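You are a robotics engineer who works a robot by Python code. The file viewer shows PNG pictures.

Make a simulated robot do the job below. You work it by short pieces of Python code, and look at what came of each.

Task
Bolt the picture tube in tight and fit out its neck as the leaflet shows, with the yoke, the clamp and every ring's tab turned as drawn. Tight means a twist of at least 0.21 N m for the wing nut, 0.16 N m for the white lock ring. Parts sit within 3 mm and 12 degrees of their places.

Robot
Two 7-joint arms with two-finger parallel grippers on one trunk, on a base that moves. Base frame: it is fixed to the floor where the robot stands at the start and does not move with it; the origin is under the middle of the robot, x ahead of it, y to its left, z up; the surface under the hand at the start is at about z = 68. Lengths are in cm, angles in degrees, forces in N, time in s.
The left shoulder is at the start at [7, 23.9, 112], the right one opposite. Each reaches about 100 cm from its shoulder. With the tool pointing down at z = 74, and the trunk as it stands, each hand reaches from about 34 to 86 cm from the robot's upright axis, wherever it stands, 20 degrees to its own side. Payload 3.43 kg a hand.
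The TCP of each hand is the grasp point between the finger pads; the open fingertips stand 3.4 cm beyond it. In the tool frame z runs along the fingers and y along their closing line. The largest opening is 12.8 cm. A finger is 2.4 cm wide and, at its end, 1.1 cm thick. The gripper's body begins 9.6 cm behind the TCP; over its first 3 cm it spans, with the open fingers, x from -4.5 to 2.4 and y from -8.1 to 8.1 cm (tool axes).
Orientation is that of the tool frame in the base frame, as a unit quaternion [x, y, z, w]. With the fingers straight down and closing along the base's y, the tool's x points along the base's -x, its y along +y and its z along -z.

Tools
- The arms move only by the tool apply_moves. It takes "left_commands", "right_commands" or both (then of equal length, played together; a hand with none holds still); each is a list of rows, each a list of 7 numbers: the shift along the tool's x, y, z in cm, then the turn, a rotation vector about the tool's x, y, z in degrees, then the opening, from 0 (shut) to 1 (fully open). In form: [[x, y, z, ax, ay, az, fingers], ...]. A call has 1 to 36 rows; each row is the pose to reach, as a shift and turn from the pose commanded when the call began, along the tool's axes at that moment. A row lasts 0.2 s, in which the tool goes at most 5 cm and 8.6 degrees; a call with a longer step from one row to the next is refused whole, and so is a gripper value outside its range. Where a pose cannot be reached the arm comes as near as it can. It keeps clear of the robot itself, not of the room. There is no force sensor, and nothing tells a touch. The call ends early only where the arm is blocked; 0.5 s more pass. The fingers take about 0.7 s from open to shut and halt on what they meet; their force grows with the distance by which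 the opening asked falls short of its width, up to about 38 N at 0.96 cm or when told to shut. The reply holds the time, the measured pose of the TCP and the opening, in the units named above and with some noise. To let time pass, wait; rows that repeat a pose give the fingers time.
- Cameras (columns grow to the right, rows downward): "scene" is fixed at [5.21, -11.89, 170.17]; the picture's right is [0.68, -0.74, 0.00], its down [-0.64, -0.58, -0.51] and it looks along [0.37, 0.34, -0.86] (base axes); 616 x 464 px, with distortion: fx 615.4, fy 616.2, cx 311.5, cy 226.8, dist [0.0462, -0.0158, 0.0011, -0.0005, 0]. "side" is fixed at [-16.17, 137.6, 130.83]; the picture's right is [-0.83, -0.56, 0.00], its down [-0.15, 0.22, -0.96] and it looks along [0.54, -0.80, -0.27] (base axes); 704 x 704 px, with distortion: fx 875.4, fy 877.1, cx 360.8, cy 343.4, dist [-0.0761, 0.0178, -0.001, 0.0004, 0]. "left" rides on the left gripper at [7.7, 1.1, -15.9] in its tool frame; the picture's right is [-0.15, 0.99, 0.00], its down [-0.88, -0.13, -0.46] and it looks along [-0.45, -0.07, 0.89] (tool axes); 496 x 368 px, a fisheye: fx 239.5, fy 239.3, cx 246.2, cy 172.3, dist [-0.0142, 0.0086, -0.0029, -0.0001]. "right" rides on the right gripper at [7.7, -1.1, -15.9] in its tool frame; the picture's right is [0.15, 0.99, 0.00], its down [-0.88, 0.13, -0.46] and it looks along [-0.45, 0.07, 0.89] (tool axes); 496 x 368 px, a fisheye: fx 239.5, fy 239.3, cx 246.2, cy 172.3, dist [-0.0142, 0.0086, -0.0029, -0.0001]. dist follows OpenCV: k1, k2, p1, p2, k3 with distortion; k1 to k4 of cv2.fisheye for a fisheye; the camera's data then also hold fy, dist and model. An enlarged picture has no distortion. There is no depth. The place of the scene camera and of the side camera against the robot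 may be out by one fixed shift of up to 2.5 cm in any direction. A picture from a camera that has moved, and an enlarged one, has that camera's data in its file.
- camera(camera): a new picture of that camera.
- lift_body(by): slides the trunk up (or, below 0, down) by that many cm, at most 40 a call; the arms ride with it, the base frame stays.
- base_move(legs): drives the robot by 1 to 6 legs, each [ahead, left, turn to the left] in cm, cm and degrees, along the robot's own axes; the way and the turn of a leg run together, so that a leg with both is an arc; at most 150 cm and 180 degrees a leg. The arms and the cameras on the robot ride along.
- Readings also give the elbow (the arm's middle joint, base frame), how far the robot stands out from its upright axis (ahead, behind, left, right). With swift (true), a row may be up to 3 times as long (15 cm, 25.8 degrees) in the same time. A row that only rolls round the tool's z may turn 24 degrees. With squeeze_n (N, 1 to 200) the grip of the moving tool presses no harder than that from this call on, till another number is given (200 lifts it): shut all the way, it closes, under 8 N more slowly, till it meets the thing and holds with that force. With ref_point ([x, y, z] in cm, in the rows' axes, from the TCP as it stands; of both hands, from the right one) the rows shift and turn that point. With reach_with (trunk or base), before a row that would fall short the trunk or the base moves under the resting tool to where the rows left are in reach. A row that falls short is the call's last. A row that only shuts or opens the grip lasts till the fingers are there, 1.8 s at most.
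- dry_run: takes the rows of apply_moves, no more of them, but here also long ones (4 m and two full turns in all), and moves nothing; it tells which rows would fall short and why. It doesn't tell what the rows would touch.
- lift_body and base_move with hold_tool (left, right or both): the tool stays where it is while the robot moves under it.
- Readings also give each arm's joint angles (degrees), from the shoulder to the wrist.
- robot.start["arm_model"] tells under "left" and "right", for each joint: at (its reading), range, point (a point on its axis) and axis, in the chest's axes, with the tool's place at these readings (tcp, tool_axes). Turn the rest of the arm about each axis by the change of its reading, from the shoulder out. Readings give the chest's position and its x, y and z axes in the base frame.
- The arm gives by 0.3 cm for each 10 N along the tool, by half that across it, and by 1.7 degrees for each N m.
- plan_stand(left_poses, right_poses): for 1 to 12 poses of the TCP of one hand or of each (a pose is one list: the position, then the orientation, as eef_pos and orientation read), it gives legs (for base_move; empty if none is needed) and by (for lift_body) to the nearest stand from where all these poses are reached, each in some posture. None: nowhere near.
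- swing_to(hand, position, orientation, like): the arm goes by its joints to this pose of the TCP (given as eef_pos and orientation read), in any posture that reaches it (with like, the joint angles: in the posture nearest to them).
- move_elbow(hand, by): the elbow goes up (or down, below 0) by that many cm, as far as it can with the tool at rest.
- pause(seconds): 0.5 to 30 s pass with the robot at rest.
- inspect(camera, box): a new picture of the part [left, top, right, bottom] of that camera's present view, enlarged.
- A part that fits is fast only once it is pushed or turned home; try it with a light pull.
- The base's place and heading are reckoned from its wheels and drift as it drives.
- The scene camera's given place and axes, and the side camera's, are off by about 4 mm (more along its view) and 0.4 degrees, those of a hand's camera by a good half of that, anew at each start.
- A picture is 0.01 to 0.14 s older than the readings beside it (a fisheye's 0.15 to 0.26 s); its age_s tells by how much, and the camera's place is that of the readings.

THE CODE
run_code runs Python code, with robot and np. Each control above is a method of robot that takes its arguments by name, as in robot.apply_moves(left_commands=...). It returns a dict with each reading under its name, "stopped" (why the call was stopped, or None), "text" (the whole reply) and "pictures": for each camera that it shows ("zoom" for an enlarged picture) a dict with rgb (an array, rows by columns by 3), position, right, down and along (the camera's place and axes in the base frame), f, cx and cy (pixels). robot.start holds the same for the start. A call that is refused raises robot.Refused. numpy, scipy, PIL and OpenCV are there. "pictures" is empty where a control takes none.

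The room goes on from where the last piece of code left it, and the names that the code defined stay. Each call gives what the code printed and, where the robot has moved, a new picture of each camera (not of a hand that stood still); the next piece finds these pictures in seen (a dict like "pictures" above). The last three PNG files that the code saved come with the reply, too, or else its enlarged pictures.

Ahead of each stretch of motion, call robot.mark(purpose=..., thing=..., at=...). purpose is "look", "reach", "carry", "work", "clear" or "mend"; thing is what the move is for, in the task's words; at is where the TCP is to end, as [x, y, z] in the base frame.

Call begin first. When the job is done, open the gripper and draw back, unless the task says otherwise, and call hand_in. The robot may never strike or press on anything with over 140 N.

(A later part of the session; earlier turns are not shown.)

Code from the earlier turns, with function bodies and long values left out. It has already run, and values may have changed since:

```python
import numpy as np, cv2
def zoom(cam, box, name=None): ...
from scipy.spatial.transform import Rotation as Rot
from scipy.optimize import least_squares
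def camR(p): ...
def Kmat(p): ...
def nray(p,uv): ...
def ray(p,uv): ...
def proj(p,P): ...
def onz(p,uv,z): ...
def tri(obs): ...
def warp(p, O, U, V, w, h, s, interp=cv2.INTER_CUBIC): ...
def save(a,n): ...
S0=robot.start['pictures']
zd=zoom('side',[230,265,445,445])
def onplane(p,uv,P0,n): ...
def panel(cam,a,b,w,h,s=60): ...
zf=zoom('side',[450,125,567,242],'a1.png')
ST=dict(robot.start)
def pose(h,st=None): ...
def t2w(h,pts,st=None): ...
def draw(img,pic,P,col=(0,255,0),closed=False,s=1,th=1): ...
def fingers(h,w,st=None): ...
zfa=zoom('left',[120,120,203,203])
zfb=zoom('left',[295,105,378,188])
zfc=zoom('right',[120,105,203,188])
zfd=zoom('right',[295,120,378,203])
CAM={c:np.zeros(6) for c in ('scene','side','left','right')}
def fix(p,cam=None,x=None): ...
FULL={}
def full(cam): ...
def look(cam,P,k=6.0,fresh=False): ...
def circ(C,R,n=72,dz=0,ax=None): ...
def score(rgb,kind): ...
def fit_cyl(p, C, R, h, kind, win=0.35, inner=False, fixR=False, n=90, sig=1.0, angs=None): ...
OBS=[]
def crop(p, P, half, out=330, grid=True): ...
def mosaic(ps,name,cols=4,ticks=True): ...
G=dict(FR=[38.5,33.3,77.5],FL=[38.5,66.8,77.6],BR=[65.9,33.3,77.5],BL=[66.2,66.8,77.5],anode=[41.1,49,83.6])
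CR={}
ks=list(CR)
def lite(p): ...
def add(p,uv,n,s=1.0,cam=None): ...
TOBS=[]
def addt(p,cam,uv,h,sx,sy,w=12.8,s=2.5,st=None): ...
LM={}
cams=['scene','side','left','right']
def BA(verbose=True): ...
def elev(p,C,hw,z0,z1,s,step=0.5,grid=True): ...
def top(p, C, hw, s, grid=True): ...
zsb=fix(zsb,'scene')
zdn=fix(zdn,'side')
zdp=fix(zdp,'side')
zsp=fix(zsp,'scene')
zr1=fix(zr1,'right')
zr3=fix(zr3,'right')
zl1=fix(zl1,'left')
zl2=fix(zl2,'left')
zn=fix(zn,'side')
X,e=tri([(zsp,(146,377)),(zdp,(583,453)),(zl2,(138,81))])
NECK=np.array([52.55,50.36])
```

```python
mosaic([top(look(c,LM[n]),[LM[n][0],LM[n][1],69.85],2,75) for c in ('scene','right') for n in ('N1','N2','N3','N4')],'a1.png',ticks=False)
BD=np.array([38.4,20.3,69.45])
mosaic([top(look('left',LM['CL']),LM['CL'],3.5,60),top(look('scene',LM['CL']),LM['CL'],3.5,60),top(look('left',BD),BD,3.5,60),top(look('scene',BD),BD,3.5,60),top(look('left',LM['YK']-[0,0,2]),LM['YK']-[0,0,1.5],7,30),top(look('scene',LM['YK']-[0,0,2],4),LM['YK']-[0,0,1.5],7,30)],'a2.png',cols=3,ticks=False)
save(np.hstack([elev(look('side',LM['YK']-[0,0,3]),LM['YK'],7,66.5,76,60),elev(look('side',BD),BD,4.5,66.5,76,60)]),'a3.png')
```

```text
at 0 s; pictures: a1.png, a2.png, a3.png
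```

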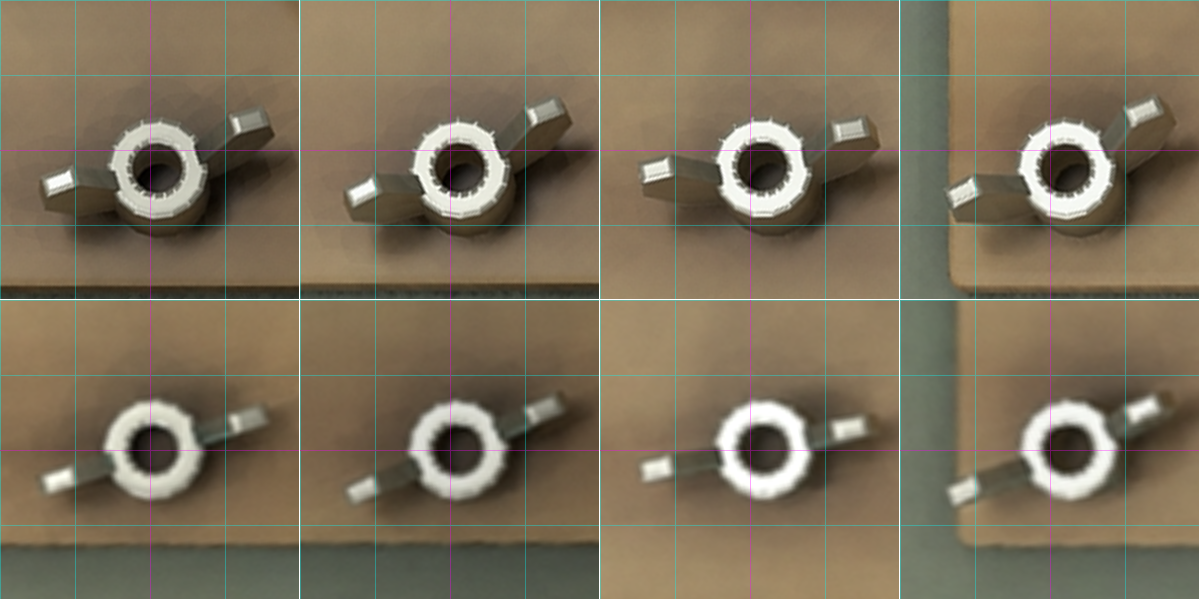

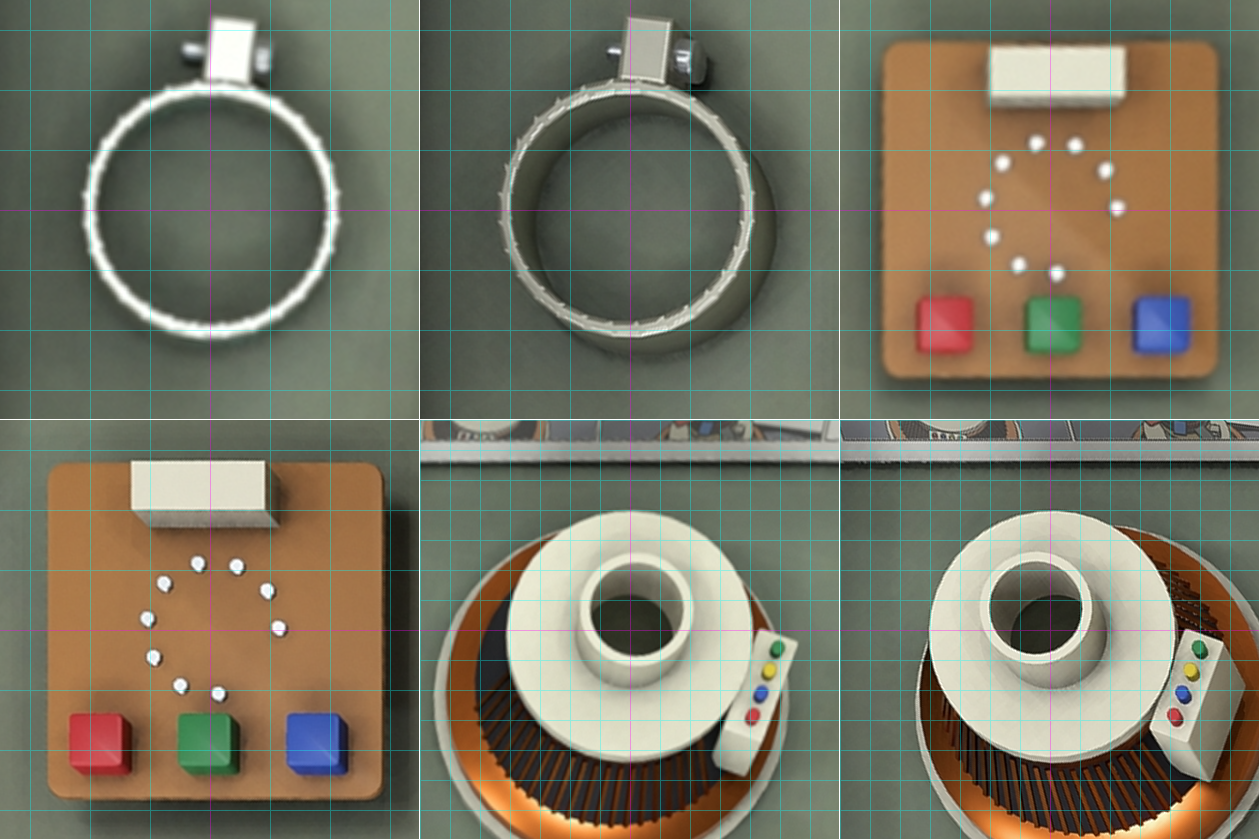

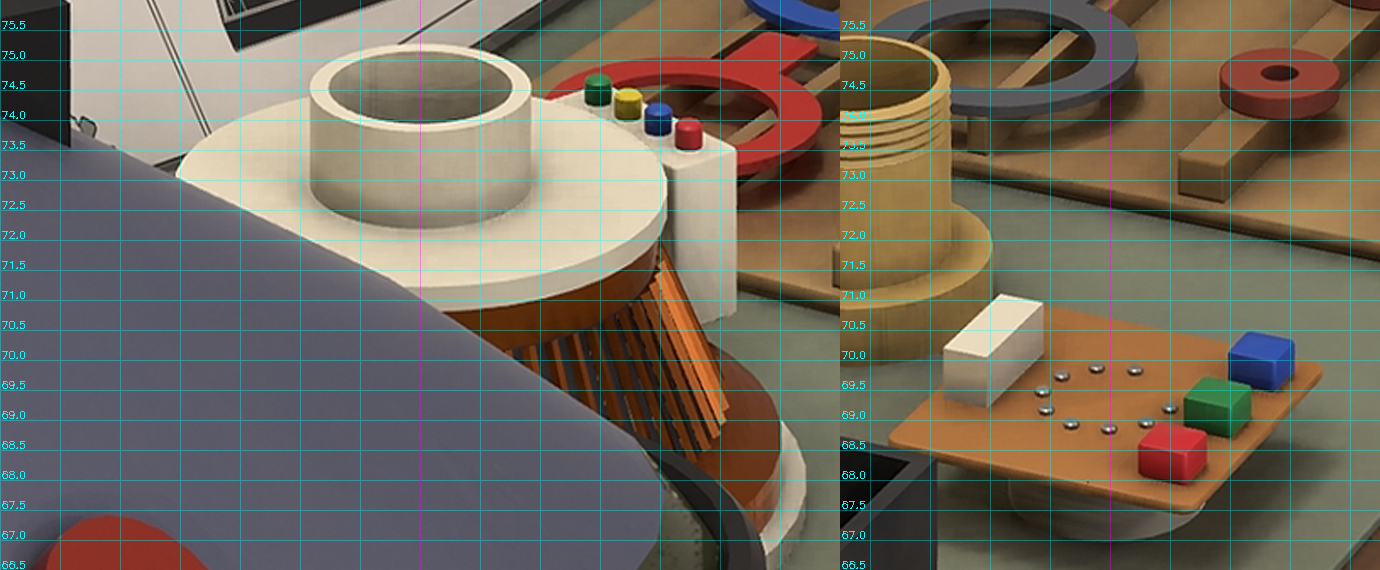

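```python
print('room corner',onz(fix(S0['right'],'right'),(95,137),0), 'wall',onz(fix(S0['right'],'right'),(100,60),0))
TIP=3.4
def Rdown(yaw): return Rot.from_euler('z',yaw,degrees=True).as_matrix()@np.diag([-1.,1,-1])
def quat(yaw): return Rot.from_matrix(Rdown(yaw)).as_quat().tolist()
# commanded state of each hand: fingertip centre x,y,z, yaw, opening (cm)
CMD={h:np.array([*(np.array(ST[h+'_eef_pos'])-[0,0,TIP]),0.,12.8]) for h in ('left','right')}
def plan(wps,h='left',start=None,wmax=40.):
    # wps: (x,y,z,yaw,open,speed,blend)
    Q=[np.array(CMD[h] if start is None else start,float)]; V=[None]; B=[0]
    for w in wps: Q.append(np.array(w[:5],float)); V.append(w[5]); B.append(w[6] if len(w)>6 else 0)
    B[-1]=0; n=len(Q); L=[0]+[max(np.linalg.norm((Q[i]-Q[i-1])[:3]),1e-6) for i in range(1,n)]
    pts=[Q[0]]; vs=[V[1]]
    for i in range(1,n):
        a=min(B[i-1]/L[i],0.5) if B[i-1] else 0; b=min(B[i]/L[i],0.5 if B[i-1] else 0.8) if B[i] else 0
        for t in np.linspace(a,1-b,60)[1:]: pts.append(Q[i-1]+t*(Q[i]-Q[i-1])); vs.append(V[i])
        if B[i]:
            p0=pts[-1]; p2=Q[i]+min(B[i]/L[i+1],0.5)*(Q[i+1]-Q[i])
            for t in np.linspace(0,1,40)[1:]:
                pts.append((1-t)**2*p0+2*t*(1-t)*Q[i]+t*t*p2); vs.append(V[i]*(1-t)+V[i+1]*t)
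    pts=np.array(pts); vs=np.array(vs); d=np.diff(pts,axis=0); ds=np.linalg.norm(d[:,:3],axis=1)
    m=np.maximum(np.maximum(ds/22.,abs(d[:,3])/wmax),1e-7)     # time at top speed
    cap=np.minimum(1,m/np.maximum(np.maximum(ds/vs[1:],abs(d[:,4])/14.*(pts[1:,4]>0)*(pts[:-1,4]>0)),1e-9))
    u=np.r_[0,np.minimum(cap[:-1],cap[1:]),0]; A=2.2
    for i in range(1,len(u)): u[i]=min(u[i],np.sqrt(u[i-1]**2+2*A*m[i-1]))
    for i in range(len(u)-2,-1,-1): u[i]=min(u[i],np.sqrt(u[i+1]**2+2*A*m[i]))
    T=np.r_[0,np.cumsum(2*m/np.maximum(u[1:]+u[:-1],1e-6))]; N=max(1,int(np.ceil(T[-1]/0.2)))
    tt=np.arange(1,N+1)*T[-1]/N
    return np.stack([np.interp(tt,T,pts[:,k]) for k in range(5)],1)
def rows(path,h='left'):
    c=CMD[h]; R=Rdown(c[3])
    return [[*map(float,R.T@(q[:3]-c[:3])),0.,0.,float(-(q[3]-c[3])),float(np.clip(q[4]/12.8,0,1))] for q in np.array(path,float)]
STUD=dict(FR=np.array([38.78,33.42]),FL=np.array([38.79,67.29]),BR=np.array([66.31,33.43]),BL=np.array([66.32,67.30]))
for nm,q in [('W1',[41.5,-9,68.7,-90,3]),('N1',[36.3,-7.3,68.3,-72,3]),('Y2',[59.7,-7.7,68.6,-90,6]),('BL',[66.3,67.3,75,-90,3]),('BLhi',[66.3,67.3,104,-90,3]),('FL',[38.8,67.3,75,-90,3]),('FR',[38.8,33.4,75,-90,3])]:
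    r=robot.dry_run(left_commands=rows([q])); print(nm,r['text'],[k for k in r if k not in('text',)])
```

```text
room corner [ 90.54 -99.1    0.  ] wall [ 40.62 -93.71   0.  ]
W1 left hand would fall short: row 1 (row 1: joint 1, 2 at its end (1 is at the shoulder); short by 33.2 cm and 51.0 degrees; another posture of the arm reaches the last pose; with reach_with the robot looks for a place from which the rows are in reach) ['stopped', 'left hand would fall short', 'pictures']
N1 left hand would fall short: row 1 (row 1: joint 1, 2, 4 at its end (1 is at the shoulder); short by 32.1 cm and 41.0 degrees; another posture of the arm reaches the last pose; with reach_with the robot looks for a place from which the rows are in reach) ['stopped', 'left hand would fall short', 'pictures']
Y2 left hand would fall short: row 1 (row 1: joint 1, 2 at its end (1 is at the shoulder); short by 34.6 cm and 50.0 degrees; another posture of the arm reaches the last pose; with reach_with the robot looks for a place from which the rows are in reach) ['stopped', 'left hand would fall short', 'pictures']
BL left hand would fall short: row 1 (row 1: joint 1, 5 at its end (1 is at the shoulder); short by 3.8 cm and 5.0 degrees; another posture of the arm reaches the last pose; with reach_with the robot looks for a place from which the rows are in reach) ['stopped', 'left hand would fall short', 'pictures']
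BLhi every row is in reach ['stopped', 'every row is in reach', 'pictures']
FL every row is in reach ['stopped', 'every row is in reach', 'pictures']
FR every row is in reach ['stopped', 'every row is in reach', 'pictures']
at 0 s; pictures: scene, side
```

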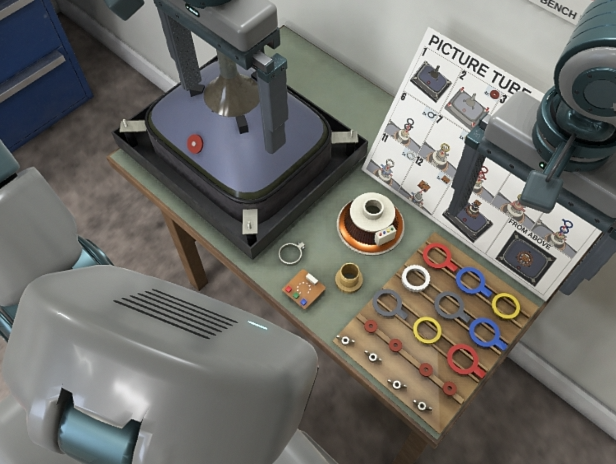

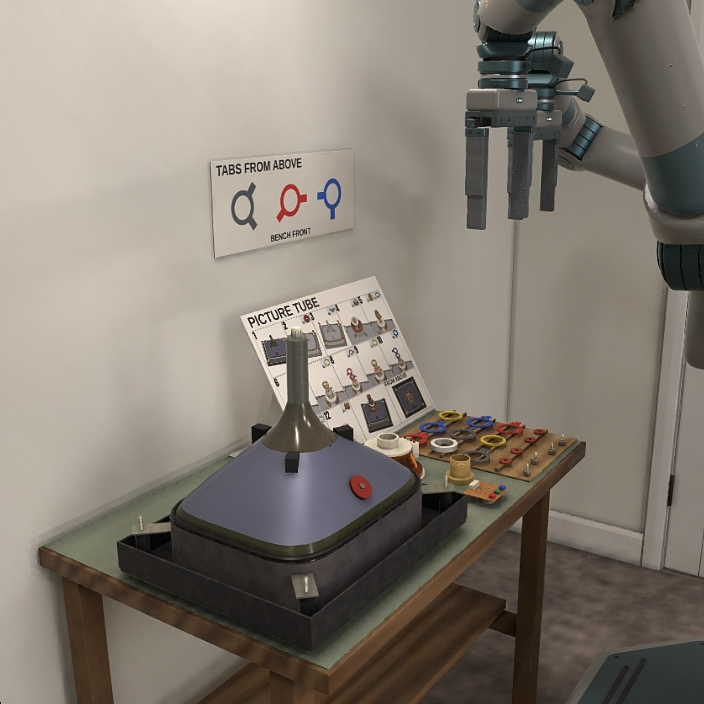

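```python
AM=robot.start['arm_model']
def FK(q,h='left',st=None):
    st=st or ST; m=AM[h]; R=np.eye(3); t=np.zeros(3); pts=[]
    for i in range(7):
        p=np.array(m['point'][i]); a=np.array(m['axis'][i]); a=a/np.linalg.norm(a)
        pts.append(R@p+t)
        Ri=Rot.from_rotvec(a*np.radians(q[i]-m['at'][i])).as_matrix()
        t=R@(p-Ri@p)+t; R=R@Ri
    C=np.array(st['chest axes']).T; c=np.array(st['chest position'])
    return C@(R@np.array(m['tcp'])+t)+c, C@R@np.array(m['tool_axes']).T, np.array(pts)@C.T+c
def IK(tip,yaw,q0,h='left',ez=None):
    P=np.array(tip[:3])+[0,0,TIP]; Rt=Rdown(yaw); lo,hi=np.array(AM[h]['range']).T
    def res(q):
        p,R,pts=FK(q,h); r=[*(p-P),*(np.degrees(Rot.from_matrix(R@Rt.T).as_rotvec())*0.5),*(0.002*(q-q0))]
        if ez is not None: r.append(0.3*(pts[3][2]-ez))
        return r
    s=least_squares(res,np.clip(q0,lo+1,hi-1),bounds=(lo,hi)); p,R,pts=FK(s.x,h)
    return s.x,np.linalg.norm(p-P),pts[3]
p,R,pts=FK(ST['left_joint angles']); print(p,pts[3]); 
q0=np.array([80,10,70,100,60,-80,0.])
for nm,tip,yaw,ezs in [('W4',[41,7,72],-90,(100,110,120)),('W1',[41.5,-9,68.7],-90,(100,110,120)),('N1',[36.3,-7.3,68.3],-72,(100,110)),('Y2',[59.7,-7.7,68.6],-90,(100,110,120)),('FR',[38.8,33.4,75],-90,(100,110,120)),('FL',[38.8,67.3,75],-90,(100,110,120)),('BR',[66.3,33.4,75],-90,(100,110,120)),('BL',[66.3,67.3,75],-90,(105,110,115)),('neck',[52.5,50.4,95],-90,(110,120,130)),('neckhi',[52.5,50.4,108],-90,(120,130))]:
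    for ez in ezs:
        q,e,el=IK(tip,yaw,q0,ez=ez); print(nm,ez,np.round(q),round(e,2),np.round(el))
```

```text
[ 34.46  27.18 116.82] [ 12.02  52.37 143.66]
W4 100 [ 73.  27. -94. 128.  71. -90.  12.] 0.0 [ 45.  41. 100.]
W4 110 [  89.   24. -113.  128.   74.  -72.   17.] 0.0 [ 47.  38. 110.]
W4 120 [ 104.   15. -131.  128.   77.  -53.   23.] 0.0 [ 48.  33. 120.]
W1 100 [  75.    4. -100.  109.   72.  -84.   17.] 0.0 [ 48.  24. 100.]
W1 110 [  89.   -1. -116.  109.   80.  -66.   22.] 0.0 [ 50.  21. 110.]
W1 120 [ 104.  -11. -132.  109.   91.  -44.   24.] 0.0 [ 48.  14. 120.]
N1 100 [  75.    4. -104.  118.   70.  -84.   44.] 0.0 [ 48.  24. 100.]
N1 110 [  89.   -1. -118.  118.   76.  -66.   50.] 0.0 [ 50.  20. 110.]
Y2 100 [ 74.   4. -92.  79.  75. -84. -15.] 0.0 [ 48.  24. 100.]
Y2 110 [  89.    0. -116.   79.   95.  -64.  -13.] 0.0 [ 50.  21. 110.]
Y2 120 [ 105.  -13. -145.   79.  129.  -40.  -25.] 0.01 [ 48.  12. 120.]
FR 100 [ 45.  68. -57. 138.  73. -95. -25.] 0.0 [ 22.  62. 100.]
FR 110 [  87.   70. -107.  138.   74.  -78.  -20.] 0.0 [ 25.  63. 110.]
FR 120 [ 117.   60. -146.  138.   75.  -59.  -15.] 0.0 [ 29.  60. 120.]
FL 100 [-23.  72.  26. 100.  74. -95. -88.] 0.0 [  5.  65. 100.]
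FL 110 [-66.  84.  53. 100.  85. -78. -85.] 0.03 [  6.  67. 109.]
FL 120 [-66.  85.  53.  99.  86. -78. -85.] 0.43 [  7.  67. 110.]
BR 100 [ 67.  44. -67.  86.  73. -95. -53.] 0.0 [ 38.  51. 100.]
BR 110 [  88.   45. -102.   86.   89.  -76.  -50.] 0.0 [ 39.  52. 110.]
BR 120 [ 107.   37. -137.   86.  109.  -56.  -53.] 0.0 [ 42.  48. 120.]
BL 105 [  74.   53.  -71.   40.   80.  -86. -104.] 0.0 [ 35.  56. 105.]
BL 110 [  88.   53. -112.   40.  107.  -75. -105.] 0.01 [ 35.  56. 110.]
BL 115 [  99.   47. -147.   41.  135.  -65. -110.] 0.11 [ 37.  54. 114.]
neck 110 [  77.   71.  -58.  102.   90. -111.  -60.] 0.0 [ 24.  63. 110.]
neck 120 [ 125.   71. -118.  102.  101.  -92.  -62.] 0.0 [ 21.  64. 120.]
neck 130 [ 144.   64. -147.  102.  109.  -81.  -65.] 0.22 [ 21.  62. 127.]
neckhi 120 [ 115.   68.  -87.   94.  102. -115.  -61.] 0.01 [ 25.  62. 120.]
neckhi 130 [ 149.   61. -137.   94.  115.  -96.  -68.] 0.0 [ 21.  60. 130.]
at 0 s; pictures: none, as the robot has not moved
```

```python
qa=np.array(ST['left_joint angles']); qb,e,el=IK([41.08,7.13,80],-90,q0,ez=114); print(qb,el)
for t in np.linspace(0,1,9):
    p,R,pts=FK(qa+t*(qb-qa)); print(np.round(p),np.round(R[:,2],2),np.round(pts[3]),np.round(pts[5]))
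pr=plan([(40,-35,110.25,0,12.8,20)],'right'); print(len(pr))
print(robot.dry_run(right_commands=rows(pr,'right'))['text'])
```

```text
[  94.1    25.88 -103.86  131.53   84.72  -78.53   15.72] [ 46.88  39.71 113.98]
[ 34.  27. 117.] [ 0. -0. -1.] [ 12.  52. 144.] [ 34.  27. 140.]
[ 35.  35. 114.] [ 0.08 -0.15 -0.99] [  7.  60. 136.] [ 33.  39. 137.]
[ 36.  39. 108.] [ 0.11 -0.31 -0.95] [  5.  65. 126.] [ 33.  46. 131.]
[ 38.  38. 101.] [ 0.09 -0.44 -0.89] [  8.  67. 116.] [ 36.  48. 122.]
[40. 32. 95.] [ 0.02 -0.52 -0.85] [ 15.  66. 108.] [ 40.  44. 116.]
[42. 24. 91.] [-0.08 -0.53 -0.85] [ 24.  62. 103.] [ 44.  36. 111.]
[42. 15. 88.] [-0.15 -0.43 -0.89] [ 34.  56. 103.] [ 46.  25. 109.]
[41.  9. 86.] [-0.14 -0.24 -0.96] [ 42.  49. 107.] [ 44.  15. 109.]
[41.  7. 83.] [-0.  0. -1.] [ 47.  40. 114.] [ 41.   7. 107.]
10
every row is in reach
at 0 s; pictures: scene, side
```

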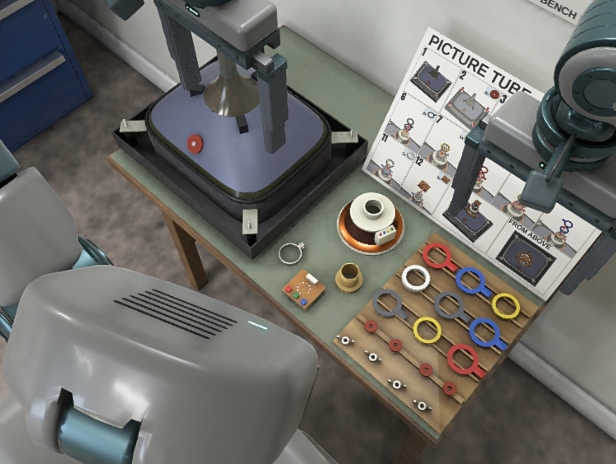

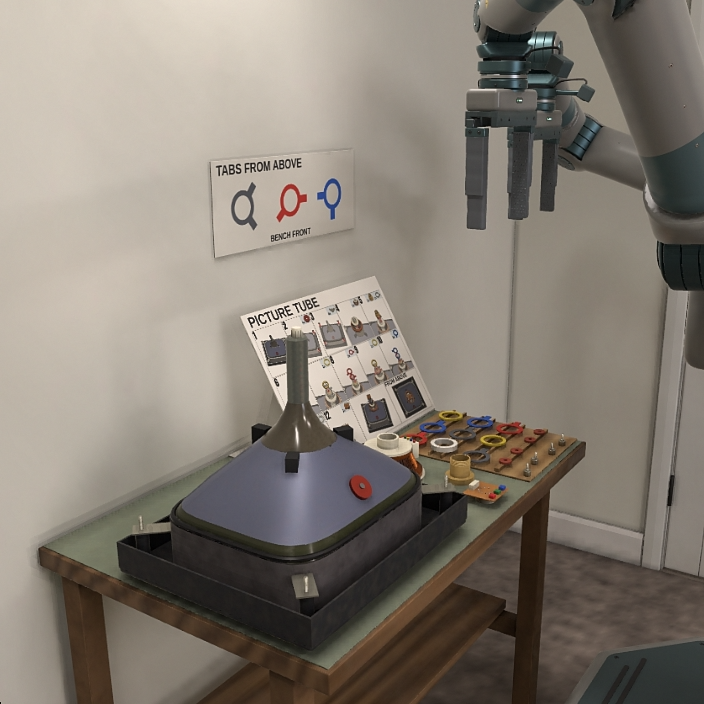

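```python
LOG=[]
def after(r,h='left',quiet=False):
    for k,v in r.items():
        if k not in ('pictures','text','stopped'): ST[k]=v
    FULL.clear()
    p,R=pose(h); tip=p+R[:,2]*TIP; e=np.degrees(Rot.from_matrix(R@Rdown(CMD[h][3]).T).as_rotvec())
    LOG.append((h,CMD[h].copy(),tip,e,ST[h+'_width'],ST[h+'_joint angles']))
    if not quiet or r['stopped']:
        print('t',ST['clock'],'cmd',CMD[h],'tip-cmd',tip-CMD[h][:3],'rot',e,'w',ST[h+'_width'],'q',np.round(ST[h+'_joint angles']),'elb',np.round(ST[h+'_elbow']),'chest z',ST['chest position'][2],'stop',r['stopped'])
    return r
def play(path,h='left',quiet=False,**kw):
    path=np.array(path,float)
    for i in range(0,len(path),36):
        seg=path[i:i+36]
        r=robot.apply_moves(**{h+'_commands':rows(seg,h)},**kw); CMD[h]=seg[-1].copy(); after(r,h,quiet)
        if r['stopped']: print(r['text']); raise RuntimeError('stopped')
    return r
def go(wps,h='left',**kw): return play(plan(wps,h),h,**kw)
robot.mark(purpose='clear',thing='right hand out of the way of the parts',at=[40,-35,113.65])
r=play(pr,'right'); print(r['text'])
qb,e,el=IK([41.08,7.13,85],-90,q0,ez=121); print(qb,el)
print(min(np.linalg.norm(FK(qa+t*(qb-qa))[2][3]-[52.5,50.4,100.8]) for t in np.linspace(0,1,30)))
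robot.mark(purpose='reach',thing='washer',at=[41.08,7.13,88.4])
r=robot.swing_to(hand='left',position=[41.08,7.13,88.4],orientation=quat(-90),like=qb.tolist())
CMD['left']=np.array([41.08,7.13,85,-90,12.8]); after(r); print(r['text'])
```

```text
t 3.2 cmd [ 40.   -35.   110.25   0.    12.8 ] tip-cmd [0.15 0.03 0.15] rot [0.   0.11 0.11] w 12.81 q [ 122.   65.  -83.  123.  -57.  112. -115.] elb [ 24. -62. 124.] chest z 111.85 stop None
clock: 3.2
left_eef_pos: [34.81, 27.14, 116.64]
left_orientation: [-0.001, 1.0, 0.0, 0.0]
left_width: 12.79
left_joint angles: [-4.4, 135.8, 36.9, 129.0, 142.3, -80.0, 51.8]
left_elbow: [12.05, 52.38, 143.81]
right_eef_pos: [40.16, -34.97, 113.8]
right_orientation: [-0.001, 1.0, 0.0, -0.001]
right_width: 12.81
right_joint angles: [122.5, 65.3, -83.1, 122.9, -57.0, 111.7, -115.0]
right_elbow: [24.23, -61.6, 123.57]
right joints allow a turn about the tool's z of: [300.0, -60.0]
trunk travel left (down, up): [-60.0, 34.0]
robot x, y, heading: [-0.12, 0.04, 0.1]
stands out: [45.4, 29.9, 60.8, 69.0]
chest position: [0.27, -0.02, 111.85]
chest axes: [[1.0, 0.0, -0.0023], [0.0, 1.0, 0.0004], [0.0023, -0.0004, 1.0]]
[ 104.31   25.42 -105.93  131.99   93.38  -74.19   14.29] [ 45.93  39.37 120.98]
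15.543722461347315
Traceback (most recent call last):
  File "code23", line 25, in <module>
    r=robot.swing_to(hand='left',position=[41.08,7.13,88.4],orientation=quat(-90),like=qb.tolist())
Refused: it found no way there; nothing moved
at 3 s; pictures: scene, right, side
```

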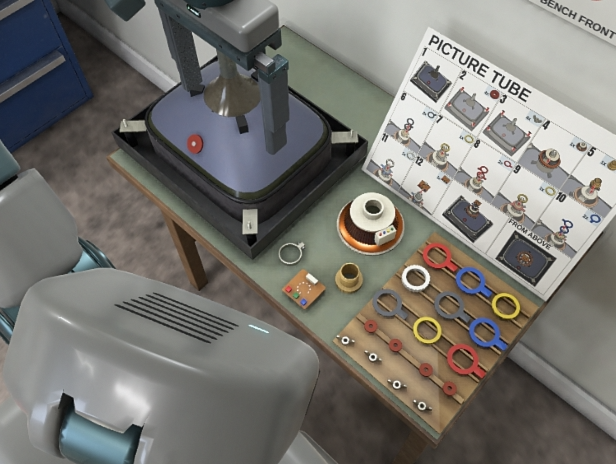

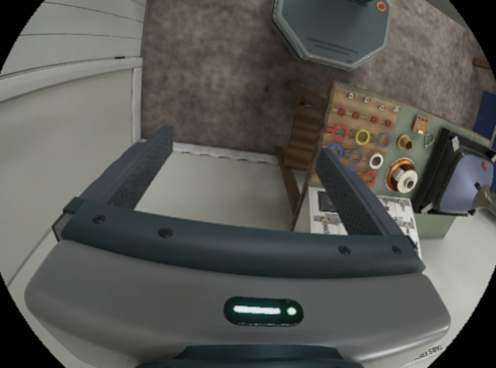

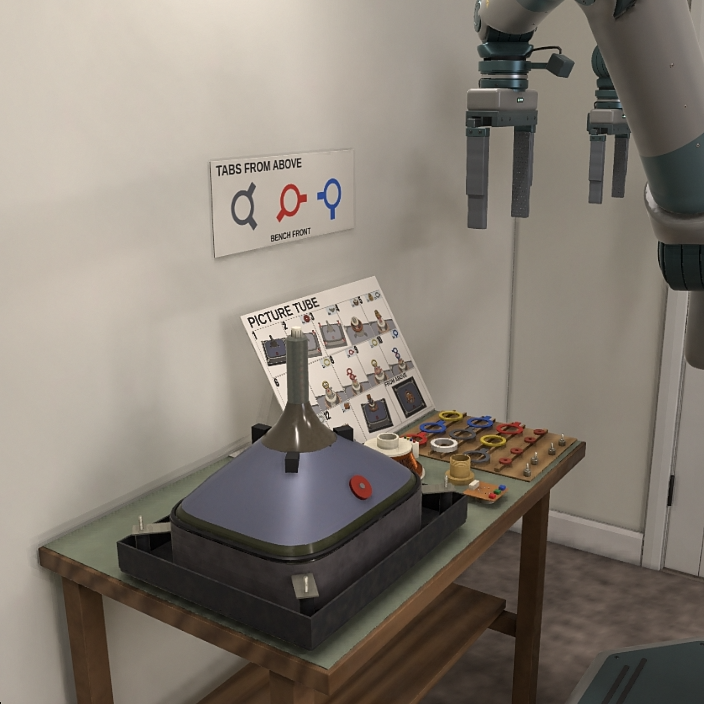

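```python
print(full('left')['p0'], S0['left']['position'])
p,R=pose('right'); pic=full('right'); print((pic['p0']-p)@R)
qa=np.array(ST['left_joint angles'])
def swinginfo(qb):
    a=FK(qa)[0]; b=FK(qb)[0]; d=(b-a)/np.linalg.norm(b-a); dev=0; cl=1e9; lo=1e9
    for t in np.linspace(0,1,30):
        p,R,pts=FK(qa+t*(qb-qa)); s=np.clip((p-a)@d,0,np.linalg.norm(b-a)); dev=max(dev,np.linalg.norm(p-a-s*d)); cl=min(cl,np.linalg.norm(pts[3]-[52.5,50.4,100.8]))
    return round(dev,1),round(cl,1)
for tip in ([41.08,7.13,85],[41.08,7.13,80],[41.08,7.13,76],[41,15,90],[41,15,82]):
    for ez in (105,110,115,120):
        qb,e,el=IK(tip,-90,q0,ez=ez); print(tip,ez,np.round(qb),np.round(el),swinginfo(qb))
```

```text
[ 27.02  28.31 132.69] [ 27.09  28.49 132.61]
[  7.66  -0.9  -16.05]
[41.08, 7.13, 85] 105 [  79.   26.  -77.  132.   88. -102.   15.] [ 46.  40. 105.] (np.float64(18.6), np.float64(11.0))
[41.08, 7.13, 85] 110 [ 87.  27. -86. 132.  89. -93.  15.] [ 46.  40. 110.] (np.float64(17.6), np.float64(11.7))
[41.08, 7.13, 85] 115 [ 95.  27. -95. 132.  91. -85.  15.] [ 46.  40. 115.] (np.float64(16.5), np.float64(13.3))
[41.08, 7.13, 85] 120 [ 103.   26. -104.  132.   93.  -76.   14.] [ 46.  40. 120.] (np.float64(15.6), np.float64(15.1))
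[41.08, 7.13, 80] 105 [ 80.  27. -88. 131.  82. -94.  14.] [ 46.  41. 105.] (np.float64(19.1), np.float64(11.0))
[41.08, 7.13, 80] 110 [ 88.  27. -97. 131.  83. -86.  15.] [ 47.  40. 110.] (np.float64(18.0), np.float64(11.6))
[41.08, 7.13, 80] 115 [  96.   26. -106.  131.   85.  -77.   16.] [ 47.  39. 115.] (np.float64(17.0), np.float64(13.0))
[41.08, 7.13, 80] 120 [ 103.   23. -114.  131.   87.  -68.   16.] [ 47.  38. 120.] (np.float64(16.0), np.float64(14.4))
[41.08, 7.13, 76] 105 [ 80.  27. -96. 130.  77. -88.  14.] [ 46.  41. 105.] (np.float64(19.5), np.float64(11.0))
[41.08, 7.13, 76] 110 [  88.   26. -105.  130.   79.  -79.   15.] [ 47.  40. 110.] (np.float64(18.4), np.float64(11.5))
[41.08, 7.13, 76] 115 [  96.   23. -114.  130.   80.  -70.   17.] [ 47.  38. 115.] (np.float64(17.3), np.float64(12.5))
[41.08, 7.13, 76] 120 [ 104.   20. -123.  130.   82.  -60.   19.] [ 47.  36. 120.] (np.float64(16.3), np.float64(13.4))
[41, 15, 90] 105 [  77.   36.  -64.  136.   96. -110.    9.] [ 43.  47. 105.] (np.float64(17.2), np.float64(11.3))
[41, 15, 90] 110 [  85.   39.  -74.  136.   97. -101.    8.] [ 42.  48. 110.] (np.float64(16.3), np.float64(13.9))
[41, 15, 90] 115 [ 95.  40. -85. 136.  98. -93.   7.] [ 42.  49. 115.] (np.float64(15.6), np.float64(17.3))
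[41, 15, 90] 120 [104.  40. -96. 136.  99. -84.   6.] [ 41.  49. 120.] (np.float64(14.8), np.float64(20.4))
[41, 15, 82] 105 [ 78.  39. -81. 137.  84. -97.   6.] [ 41.  49. 105.] (np.float64(17.9), np.float64(12.1))
[41, 15, 82] 110 [ 87.  40. -92. 137.  85. -89.   7.] [ 42.  49. 110.] (np.float64(17.0), np.float64(14.2))
[41, 15, 82] 115 [  96.   39. -103.  137.   87.  -80.    8.] [ 42.  48. 115.] (np.float64(16.2), np.float64(17.0))
[41, 15, 82] 120 [ 105.   37. -114.  137.   88.  -71.    8.] [ 42.  47. 120.] (np.float64(15.3), np.float64(19.0))
at 3 s; pictures: none, as the robot has not moved
```

```python
done=False
for tip,ez in (([41,10,90],122),([41,12,95],124),([40,12,100],126),([40,15,105],128)):
    qb,e,el=IK(tip,-90,q0,ez=ez); print(tip,np.round(qb),np.round(el),swinginfo(qb))
    P=[tip[0],tip[1],tip[2]+TIP]
    robot.mark(purpose='reach',thing='washer',at=P)
    try:
        r=robot.swing_to(hand='left',position=P,orientation=quat(-90),like=qb.tolist())
    except robot.Refused as ex:
        print(ex); continue
    CMD['left']=np.array([*tip,-90,12.8]); after(r); print(r['text']); break
```

```text
[41, 10, 90] [106.  31. -99. 134. 100. -81.  10.] [ 44.  43. 122.] (np.float64(14.5), np.float64(18.2))
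it found no way there; nothing moved
[41, 12, 95] [109.  35. -93. 133. 107. -85.   7.] [ 42.  46. 124.] (np.float64(13.6), np.float64(20.9))
it found no way there; nothing moved
[40, 12, 100] [112.  35. -87. 132. 114. -89.   7.] [ 41.  46. 126.] (np.float64(12.2), np.float64(22.2))
it found no way there; nothing moved
[40, 15, 105] [117.  39. -84. 129. 120. -94.   2.] [ 38.  49. 128.] (np.float64(11.6), np.float64(25.5))
it found no way there; nothing moved
at 3 s; pictures: scene, side
```

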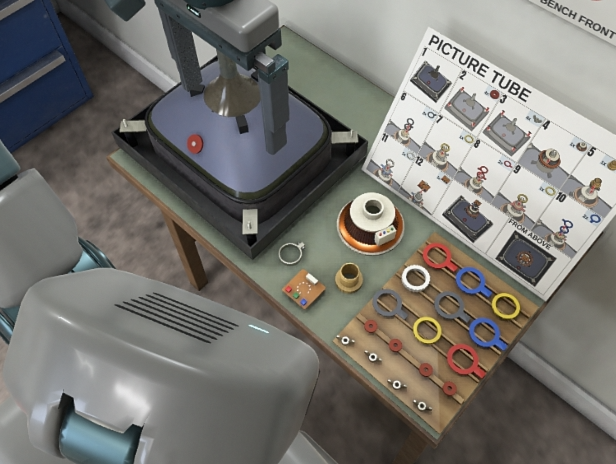

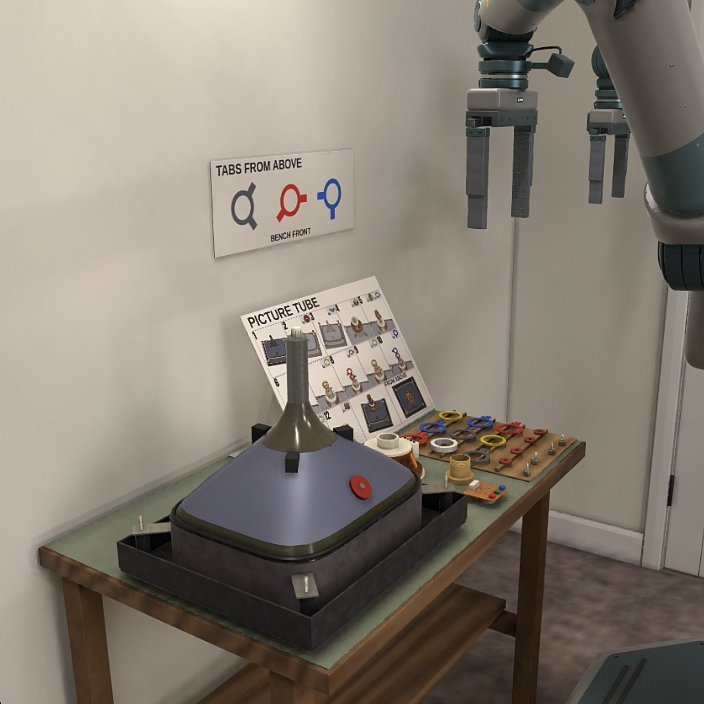

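```python
done=False
for tip,yaw,ez in (([41,9,88],-45,121),([41,9,88],0,121),([41,12,98],-45,124),([41,12,98],0,124),([41,9,88],-90,114),([41,9,88],-45,114),([41,9,88],0,114)):
    qb,e,el=IK(tip,yaw,q0,ez=ez); print(tip,yaw,np.round(qb),np.round(el),swinginfo(qb))
    P=[tip[0],tip[1],tip[2]+TIP]
    robot.mark(purpose='reach',thing='washer',at=P)
    try:
        r=robot.swing_to(hand='left',position=P,orientation=quat(yaw),like=qb.tolist())
    except robot.Refused as ex:
        print(ex); continue
    CMD['left']=np.array([*tip,yaw,12.8]); after(r); print(r['text']); break
```

```text
[41, 9, 88] -45 [ 104.   29. -100.  133.   97.  -79.   57.] [ 45.  42. 121.] (np.float64(15.0), np.float64(16.9))
it found no way there; nothing moved
[41, 9, 88] 0 [ 104.   29. -100.  133.   97.  -79.  102.] [ 45.  42. 121.] (np.float64(15.0), np.float64(16.9))
it found no way there; nothing moved
[41, 12, 98] -45 [109.  35. -87. 131. 110. -90.  52.] [ 42.  46. 124.] (np.float64(13.1), np.float64(21.0))
it found no way there; nothing moved
[41, 12, 98] 0 [109.  35. -87. 131. 110. -90.  97.] [ 42.  46. 124.] (np.float64(13.1), np.float64(21.0))
it found no way there; nothing moved
[41, 9, 88] -90 [ 93.  30. -87. 133.  95. -91.  13.] [ 46.  42. 114.] (np.float64(16.3), np.float64(13.7))
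t 12.6 cmd [ 41.    9.   88.  -90.   12.8] tip-cmd [0.12 0.09 0.02] rot [-0.24  0.08 -0.  ] w 12.79 q [ 92.  30. -86. 134.  94. -92.  14.] elb [ 46.  43. 113.] chest z 111.89 stop None
clock: 12.6
left_eef_pos: [41.12, 9.1, 91.42]
left_orientation: [0.707, 0.707, -0.002, 0.001]
left_width: 12.79
left_joint angles: [91.9, 30.1, -86.1, 133.9, 94.5, -92.2, 14.1]
left_elbow: [45.85, 42.73, 113.21]
right_eef_pos: [40.15, -34.98, 113.78]
right_orientation: [-0.001, 1.0, 0.0, -0.001]
right_width: 12.81
right_joint angles: [123.5, 65.4, -84.2, 123.2, -56.8, 111.2, -115.1]
right_elbow: [24.28, -61.57, 123.8]
trunk travel left (down, up): [-60.0, 34.0]
robot x, y, heading: [-0.12, 0.04, 0.1]
stands out: [52.8, 29.9, 49.2, 69.1]
chest position: [0.35, -0.18, 111.89]
chest axes: [[1.0, 0.0, -0.0034], [0.0, 1.0, 0.0009], [0.0034, -0.0009, 1.0]]
at 13 s; pictures: scene, left, side
```

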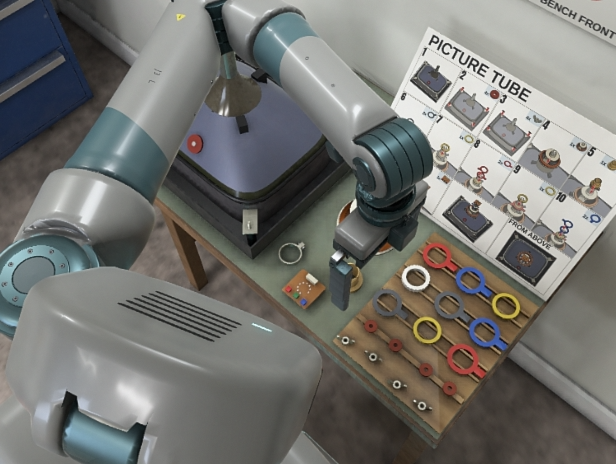

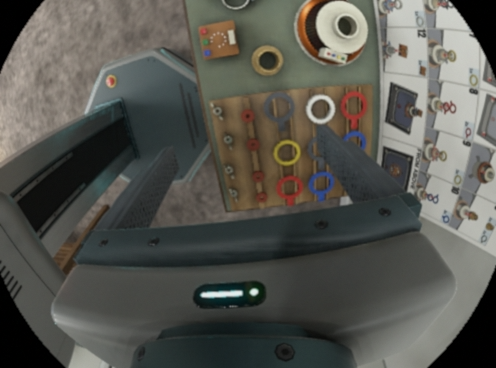

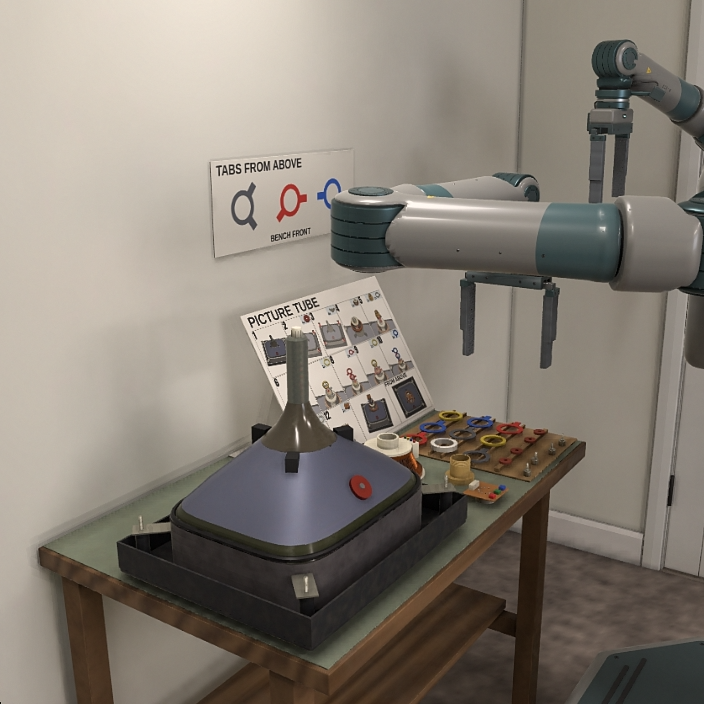

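```python
KIND={'W':('red',1.1,0.4),'R':('red',2.56,0.22),'B':('blue',2.56,0.22),'G':('grey',2.56,0.22),'Y':('yellow',2.37,0.4),'L':('white',2.42,0.9)}
MOUNT=[]
def mount():
    p,R=pose('left'); pic=full('left'); m=(pic['p0']-p)@R; MOUNT.append((m,pic['R0']@R)); return m
print(mount())
def survey(names,cam='left',store=True,k=6):
    out={}
    for n in names:
        p=look(cam,LM[n],k); kd,R,h=KIND[n[0]]; f=fit_cyl(p,LM[n],R,h,kd,win=0.4)
        print(cam,n,'d',f['C']-LM[n],'R %.3f med %.2f inl %d ppc %.1f'%(f['R'],f['med'],f['inl'],f['ppc'])); out[n]=(p,f)
        if store and f['inl']>55: OBS.append((lite(p),f['uv'],n,1.0))
    return out
o=survey(['W1','W2','W3','W4','R1','Y1','G1','L','R2','B1'],store=False)
o2=survey(['W1','W4','G1','R2'],'scene',store=False)
ims=[]
for sy in (-1,1):
    P=t2w('left',[0,sy*6.4,3.4]); z=look('left',P); im=z['rgb'].copy()
    for Q in fingers('left',12.9): draw(im,z,Q)
    ims.append(im)
save(np.hstack(ims),'a1.png')
```

```text
[  7.52   0.96 -15.99]
left W1 d [-0.11  0.04  0.  ] R 1.091 med 0.26 inl 90 ppc 29.6
left W2 d [-0.11  0.06  0.  ] R 1.093 med 0.26 inl 90 ppc 31.6
left W3 d [-0.1   0.05  0.  ] R 1.095 med 0.20 inl 90 ppc 33.6
left W4 d [-0.1   0.06  0.  ] R 1.098 med 0.18 inl 90 ppc 33.0
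left R1 d [-0.09  0.05  0.  ] R 2.560 med 0.24 inl 83 ppc 29.1
left Y1 d [-0.1   0.04  0.  ] R 2.376 med 0.29 inl 86 ppc 31.6
left G1 d [-0.11  0.09  0.  ] R 2.553 med 0.17 inl 84 ppc 31.6
left L d [-0.09  0.08  0.  ] R 2.416 med 0.43 inl 66 ppc 28.3
left R2 d [-0.08  0.09  0.  ] R 2.570 med 0.24 inl 81 ppc 22.5
left B1 d [-0.1   0.05  0.  ] R 2.571 med 0.20 inl 83 ppc 26.6
scene W1 d [-0. -0.  0.] R 1.095 med 0.22 inl 89 ppc 35.1
scene W4 d [ 0.01 -0.    0.  ] R 1.096 med 0.13 inl 90 ppc 34.4
scene G1 d [-0.02 -0.    0.  ] R 2.546 med 0.15 inl 74 ppc 33.9
scene R2 d [0.02 0.   0.  ] R 2.553 med 0.17 inl 76 ppc 32.3
at 13 s; pictures: a1.png
```

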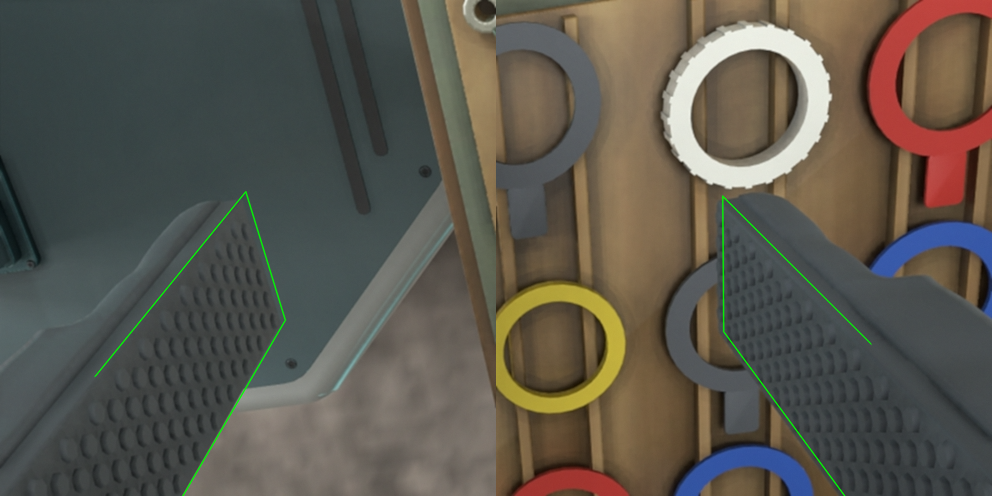

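```python
_p,_R=pose('left',robot.start); _q=fix(S0['left'],'left'); FL_=np.diag([-1.,1,-1])
HP=FL_@((_q['position']-_p)@_R-[0,0,TIP]); HR=camR(_q)@_R@FL_
print(HP,np.round(HR,4))
def hand(p):
    # the left camera's picture, placed in the hand's frame (origin between the fingertips, z up, base axes at yaw 0)
    q=dict(p); q.update(position=HP.copy(),right=HR[0],down=HR[1],along=HR[2]); return q
def Rz(yaw): return Rot.from_euler('z',yaw,degrees=True).as_matrix()
def hlook(P,k=6):
    f=FULL['left'] if 'left' in FULL else full('left')
    u,v=proj(hand(f),P); w=496/k/2
    box=[max(0,u-w),max(0,v-w),min(496,u+w),min(368,v+w)]
    return hand(fix(robot.inspect(camera='left',box=[int(round(b)) for b in box])['pictures']['zoom'],'left'))
def w2h(P): c=CMD['left']; return Rz(-c[3])@(np.array(P,float)-c[:3])
def h2w(P): c=CMD['left']; return Rz(c[3])@np.array(P,float)+c[:3]
def show(p,circles,name=None,pts=None):
    im=p['rgb'].copy()
    for C,R,col in circles: draw(im,p,circ(C,R),col,True)
    if pts is not None:
        for u,v in pts: cv2.circle(im,(int(round(u)),int(round(v))),1,(255,255,0),-1)
    if name: save(im,name)
    return im
def part(n,k=6,win=0.4):
    kd,R,h=KIND[n[0]]; P=w2h(LM[n]); p=hlook(P,k); f=fit_cyl(p,P,R,h,kd,win=win)
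    print(n,'in hand',f['C'],'-> cmd xy',h2w(f['C']),'d',h2w(f['C'])-LM[n],'R %.3f med %.2f inl %d'%(f['R'],f['med'],f['inl']))
    return p,f
W=LM['W4']
robot.mark(purpose='reach',thing='washer',at=[W[0],W[1],72.15])
go([(W[0],W[1],76,-90,2.9,18,3),(W[0],W[1],71.2,-90,2.9,12)])
print(mount())
p,f=part('W4'); im=show(p,[(f['C']+[0,0,0.2],f['R'],(0,255,0))])
for sg in (-1,1): draw(im,p,[[-1.17,sg*1.5,3],[-1.17,sg*1.5,0],[1.17,sg*1.5,0],[1.17,sg*1.5,3]],(0,255,255))
save(im,'a1.png')
tp=CMD['left'][:3]
save(elev(look('side',tp),tp,4,67,75,80),'a2.png')
```

```text
[-7.57  1.24 19.65] [[ 0.15  0.99 -0.  ]
 [ 0.88 -0.13  0.46]
 [ 0.45 -0.07 -0.89]]
t 14.8 cmd [ 41.08   7.13  71.2  -90.     2.9 ] tip-cmd [-0.18  0.02  0.04] rot [-0.    0.32  0.24] w 2.95 q [ 76.  27. -99. 128.  71. -86.  13.] elb [ 46.  40. 102.] chest z 111.79 stop None
[  7.68   1.08 -15.73]
W4 in hand [ 0.03  0.12 -2.13] -> cmd xy [41.2   7.1  69.07] d [ 0.12 -0.03  0.  ] R 1.106 med 0.34 inl 84
at 15 s; pictures: scene, left, side, a1.png, a2.png
```

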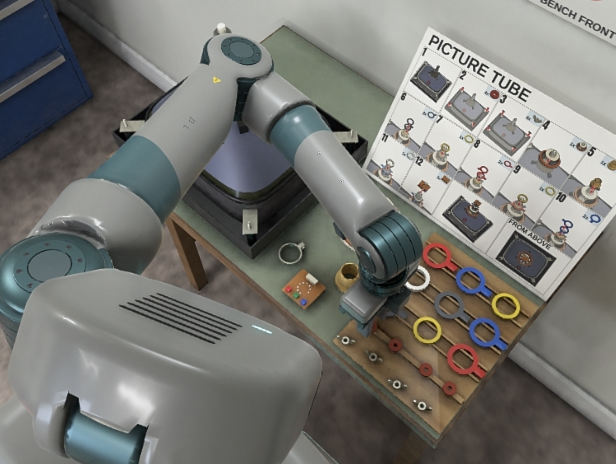

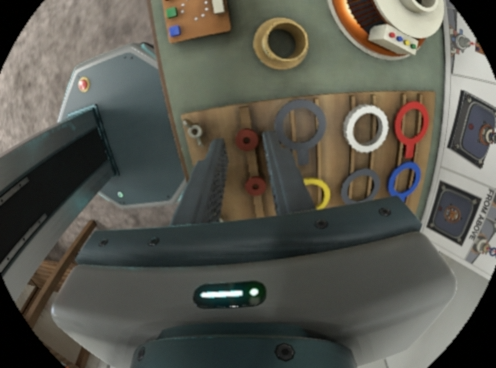

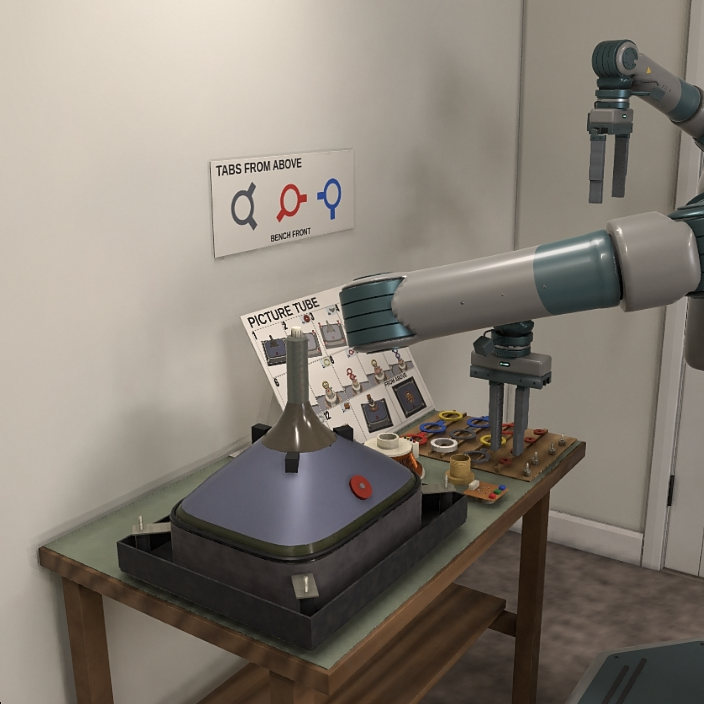

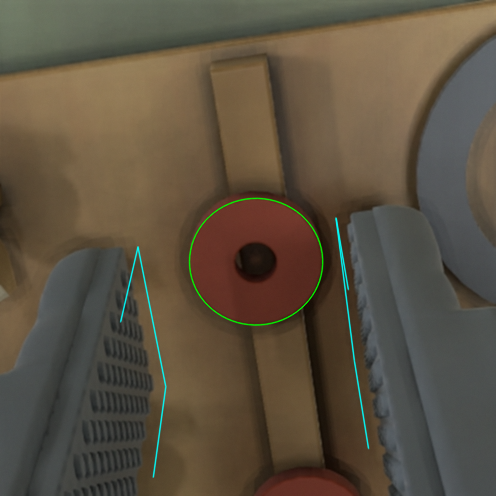

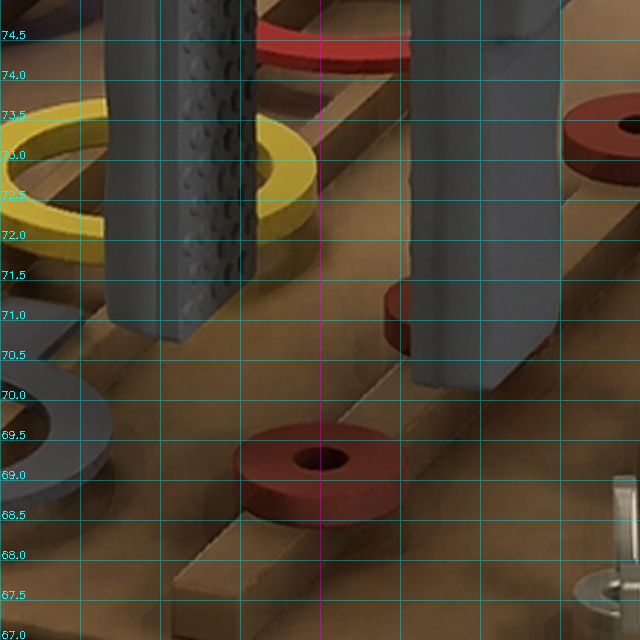

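```python
ST2=dict(ST); P2=full('left')
o3=survey(['W3','W4','G1','L','R2','R1','B2'],store=False)
ca=crop(look('side',tp),tp,3.5,600); cb=crop(hlook([0,0,0]),[0,0,0],3,600); cb['position']=None
cb=crop(hlook([0,0,0]),[0,0,0],3,600); cc=crop(look('scene',tp),tp,3.5,600)
mosaic([ca,cb,cc],'a1.png')
# does the arm pick its elbow by least joint motion?
def simulate(path,q=None,start=None):
    q=np.array(ST['left_joint angles'] if q is None else q,float); lo,hi=np.array(AM['left']['range']).T; out=[]
    prev=np.array(CMD['left'] if start is None else start,float)
    for w in path:
        for t in (0.5,1):
            x=prev+t*(np.array(w)-prev); P=x[:3]+[0,0,TIP]; Rt=Rdown(x[3])
            for it in range(3):
                p,R,pts=FK(q); e=np.r_[P-p,Rot.from_matrix(Rt@R.T).as_rotvec()*30]
                J=np.zeros((6,7))
                for i in range(7):
                    d=np.zeros(7); d[i]=0.1; p2,R2,_=FK(q+d); J[:,i]=np.r_[p2-p,Rot.from_matrix(R2@R.T).as_rotvec()*30]/0.1
                dq=J.T@np.linalg.solve(J@J.T+1e-4*np.eye(6),e); hit=(q+dq<lo+2)|(q+dq>hi-2)
                if hit.any(): J[:,hit]=0; dq=J.T@np.linalg.solve(J@J.T+1e-3*np.eye(6),e)
                q=np.clip(q+dq,lo,hi)
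        prev=np.array(w); out.append((q.copy(),FK(q)))
    return out
s0=[41,9,88,-90,12.8]
sim=simulate(plan([(W[0],W[1],76,-90,2.9,18,3),(W[0],W[1],71.2,-90,2.9,12)],start=s0),q=[91.9,30.1,-86.1,133.9,94.5,-92.2,14.1],start=s0)
print(sim[-1][0],sim[-1][1][2][3], ST['left_joint angles'])
```

```text
left W3 d [0.01 0.12 0.  ] R 1.098 med 0.15 inl 86 ppc 55.2
left W4 d [0.01 0.11 0.  ] R 1.097 med 0.25 inl 85 ppc 60.5
left G1 d [-0.03  0.12  0.  ] R 2.533 med 0.22 inl 79 ppc 54.4
left L d [-0.07  0.14  0.  ] R 2.390 med 0.45 inl 57 ppc 38.8
left R2 d [-0.17  0.18  0.  ] R 2.525 med 0.22 inl 72 ppc 24.3
left R1 d [0.07 0.36 0.  ] R 2.632 med 1.47 inl 33 ppc 36.8
left B2 d [-0.15  0.2   0.  ] R 2.532 med 0.25 inl 70 ppc 25.5
[ 75.91  27.36 -98.88 127.97  70.6  -85.76  12.29] [ 45.21  40.51 101.76] [76.3, 27.1, -99.2, 128.5, 70.9, -85.8, 13.3]
at 15 s; pictures: a1.png
```

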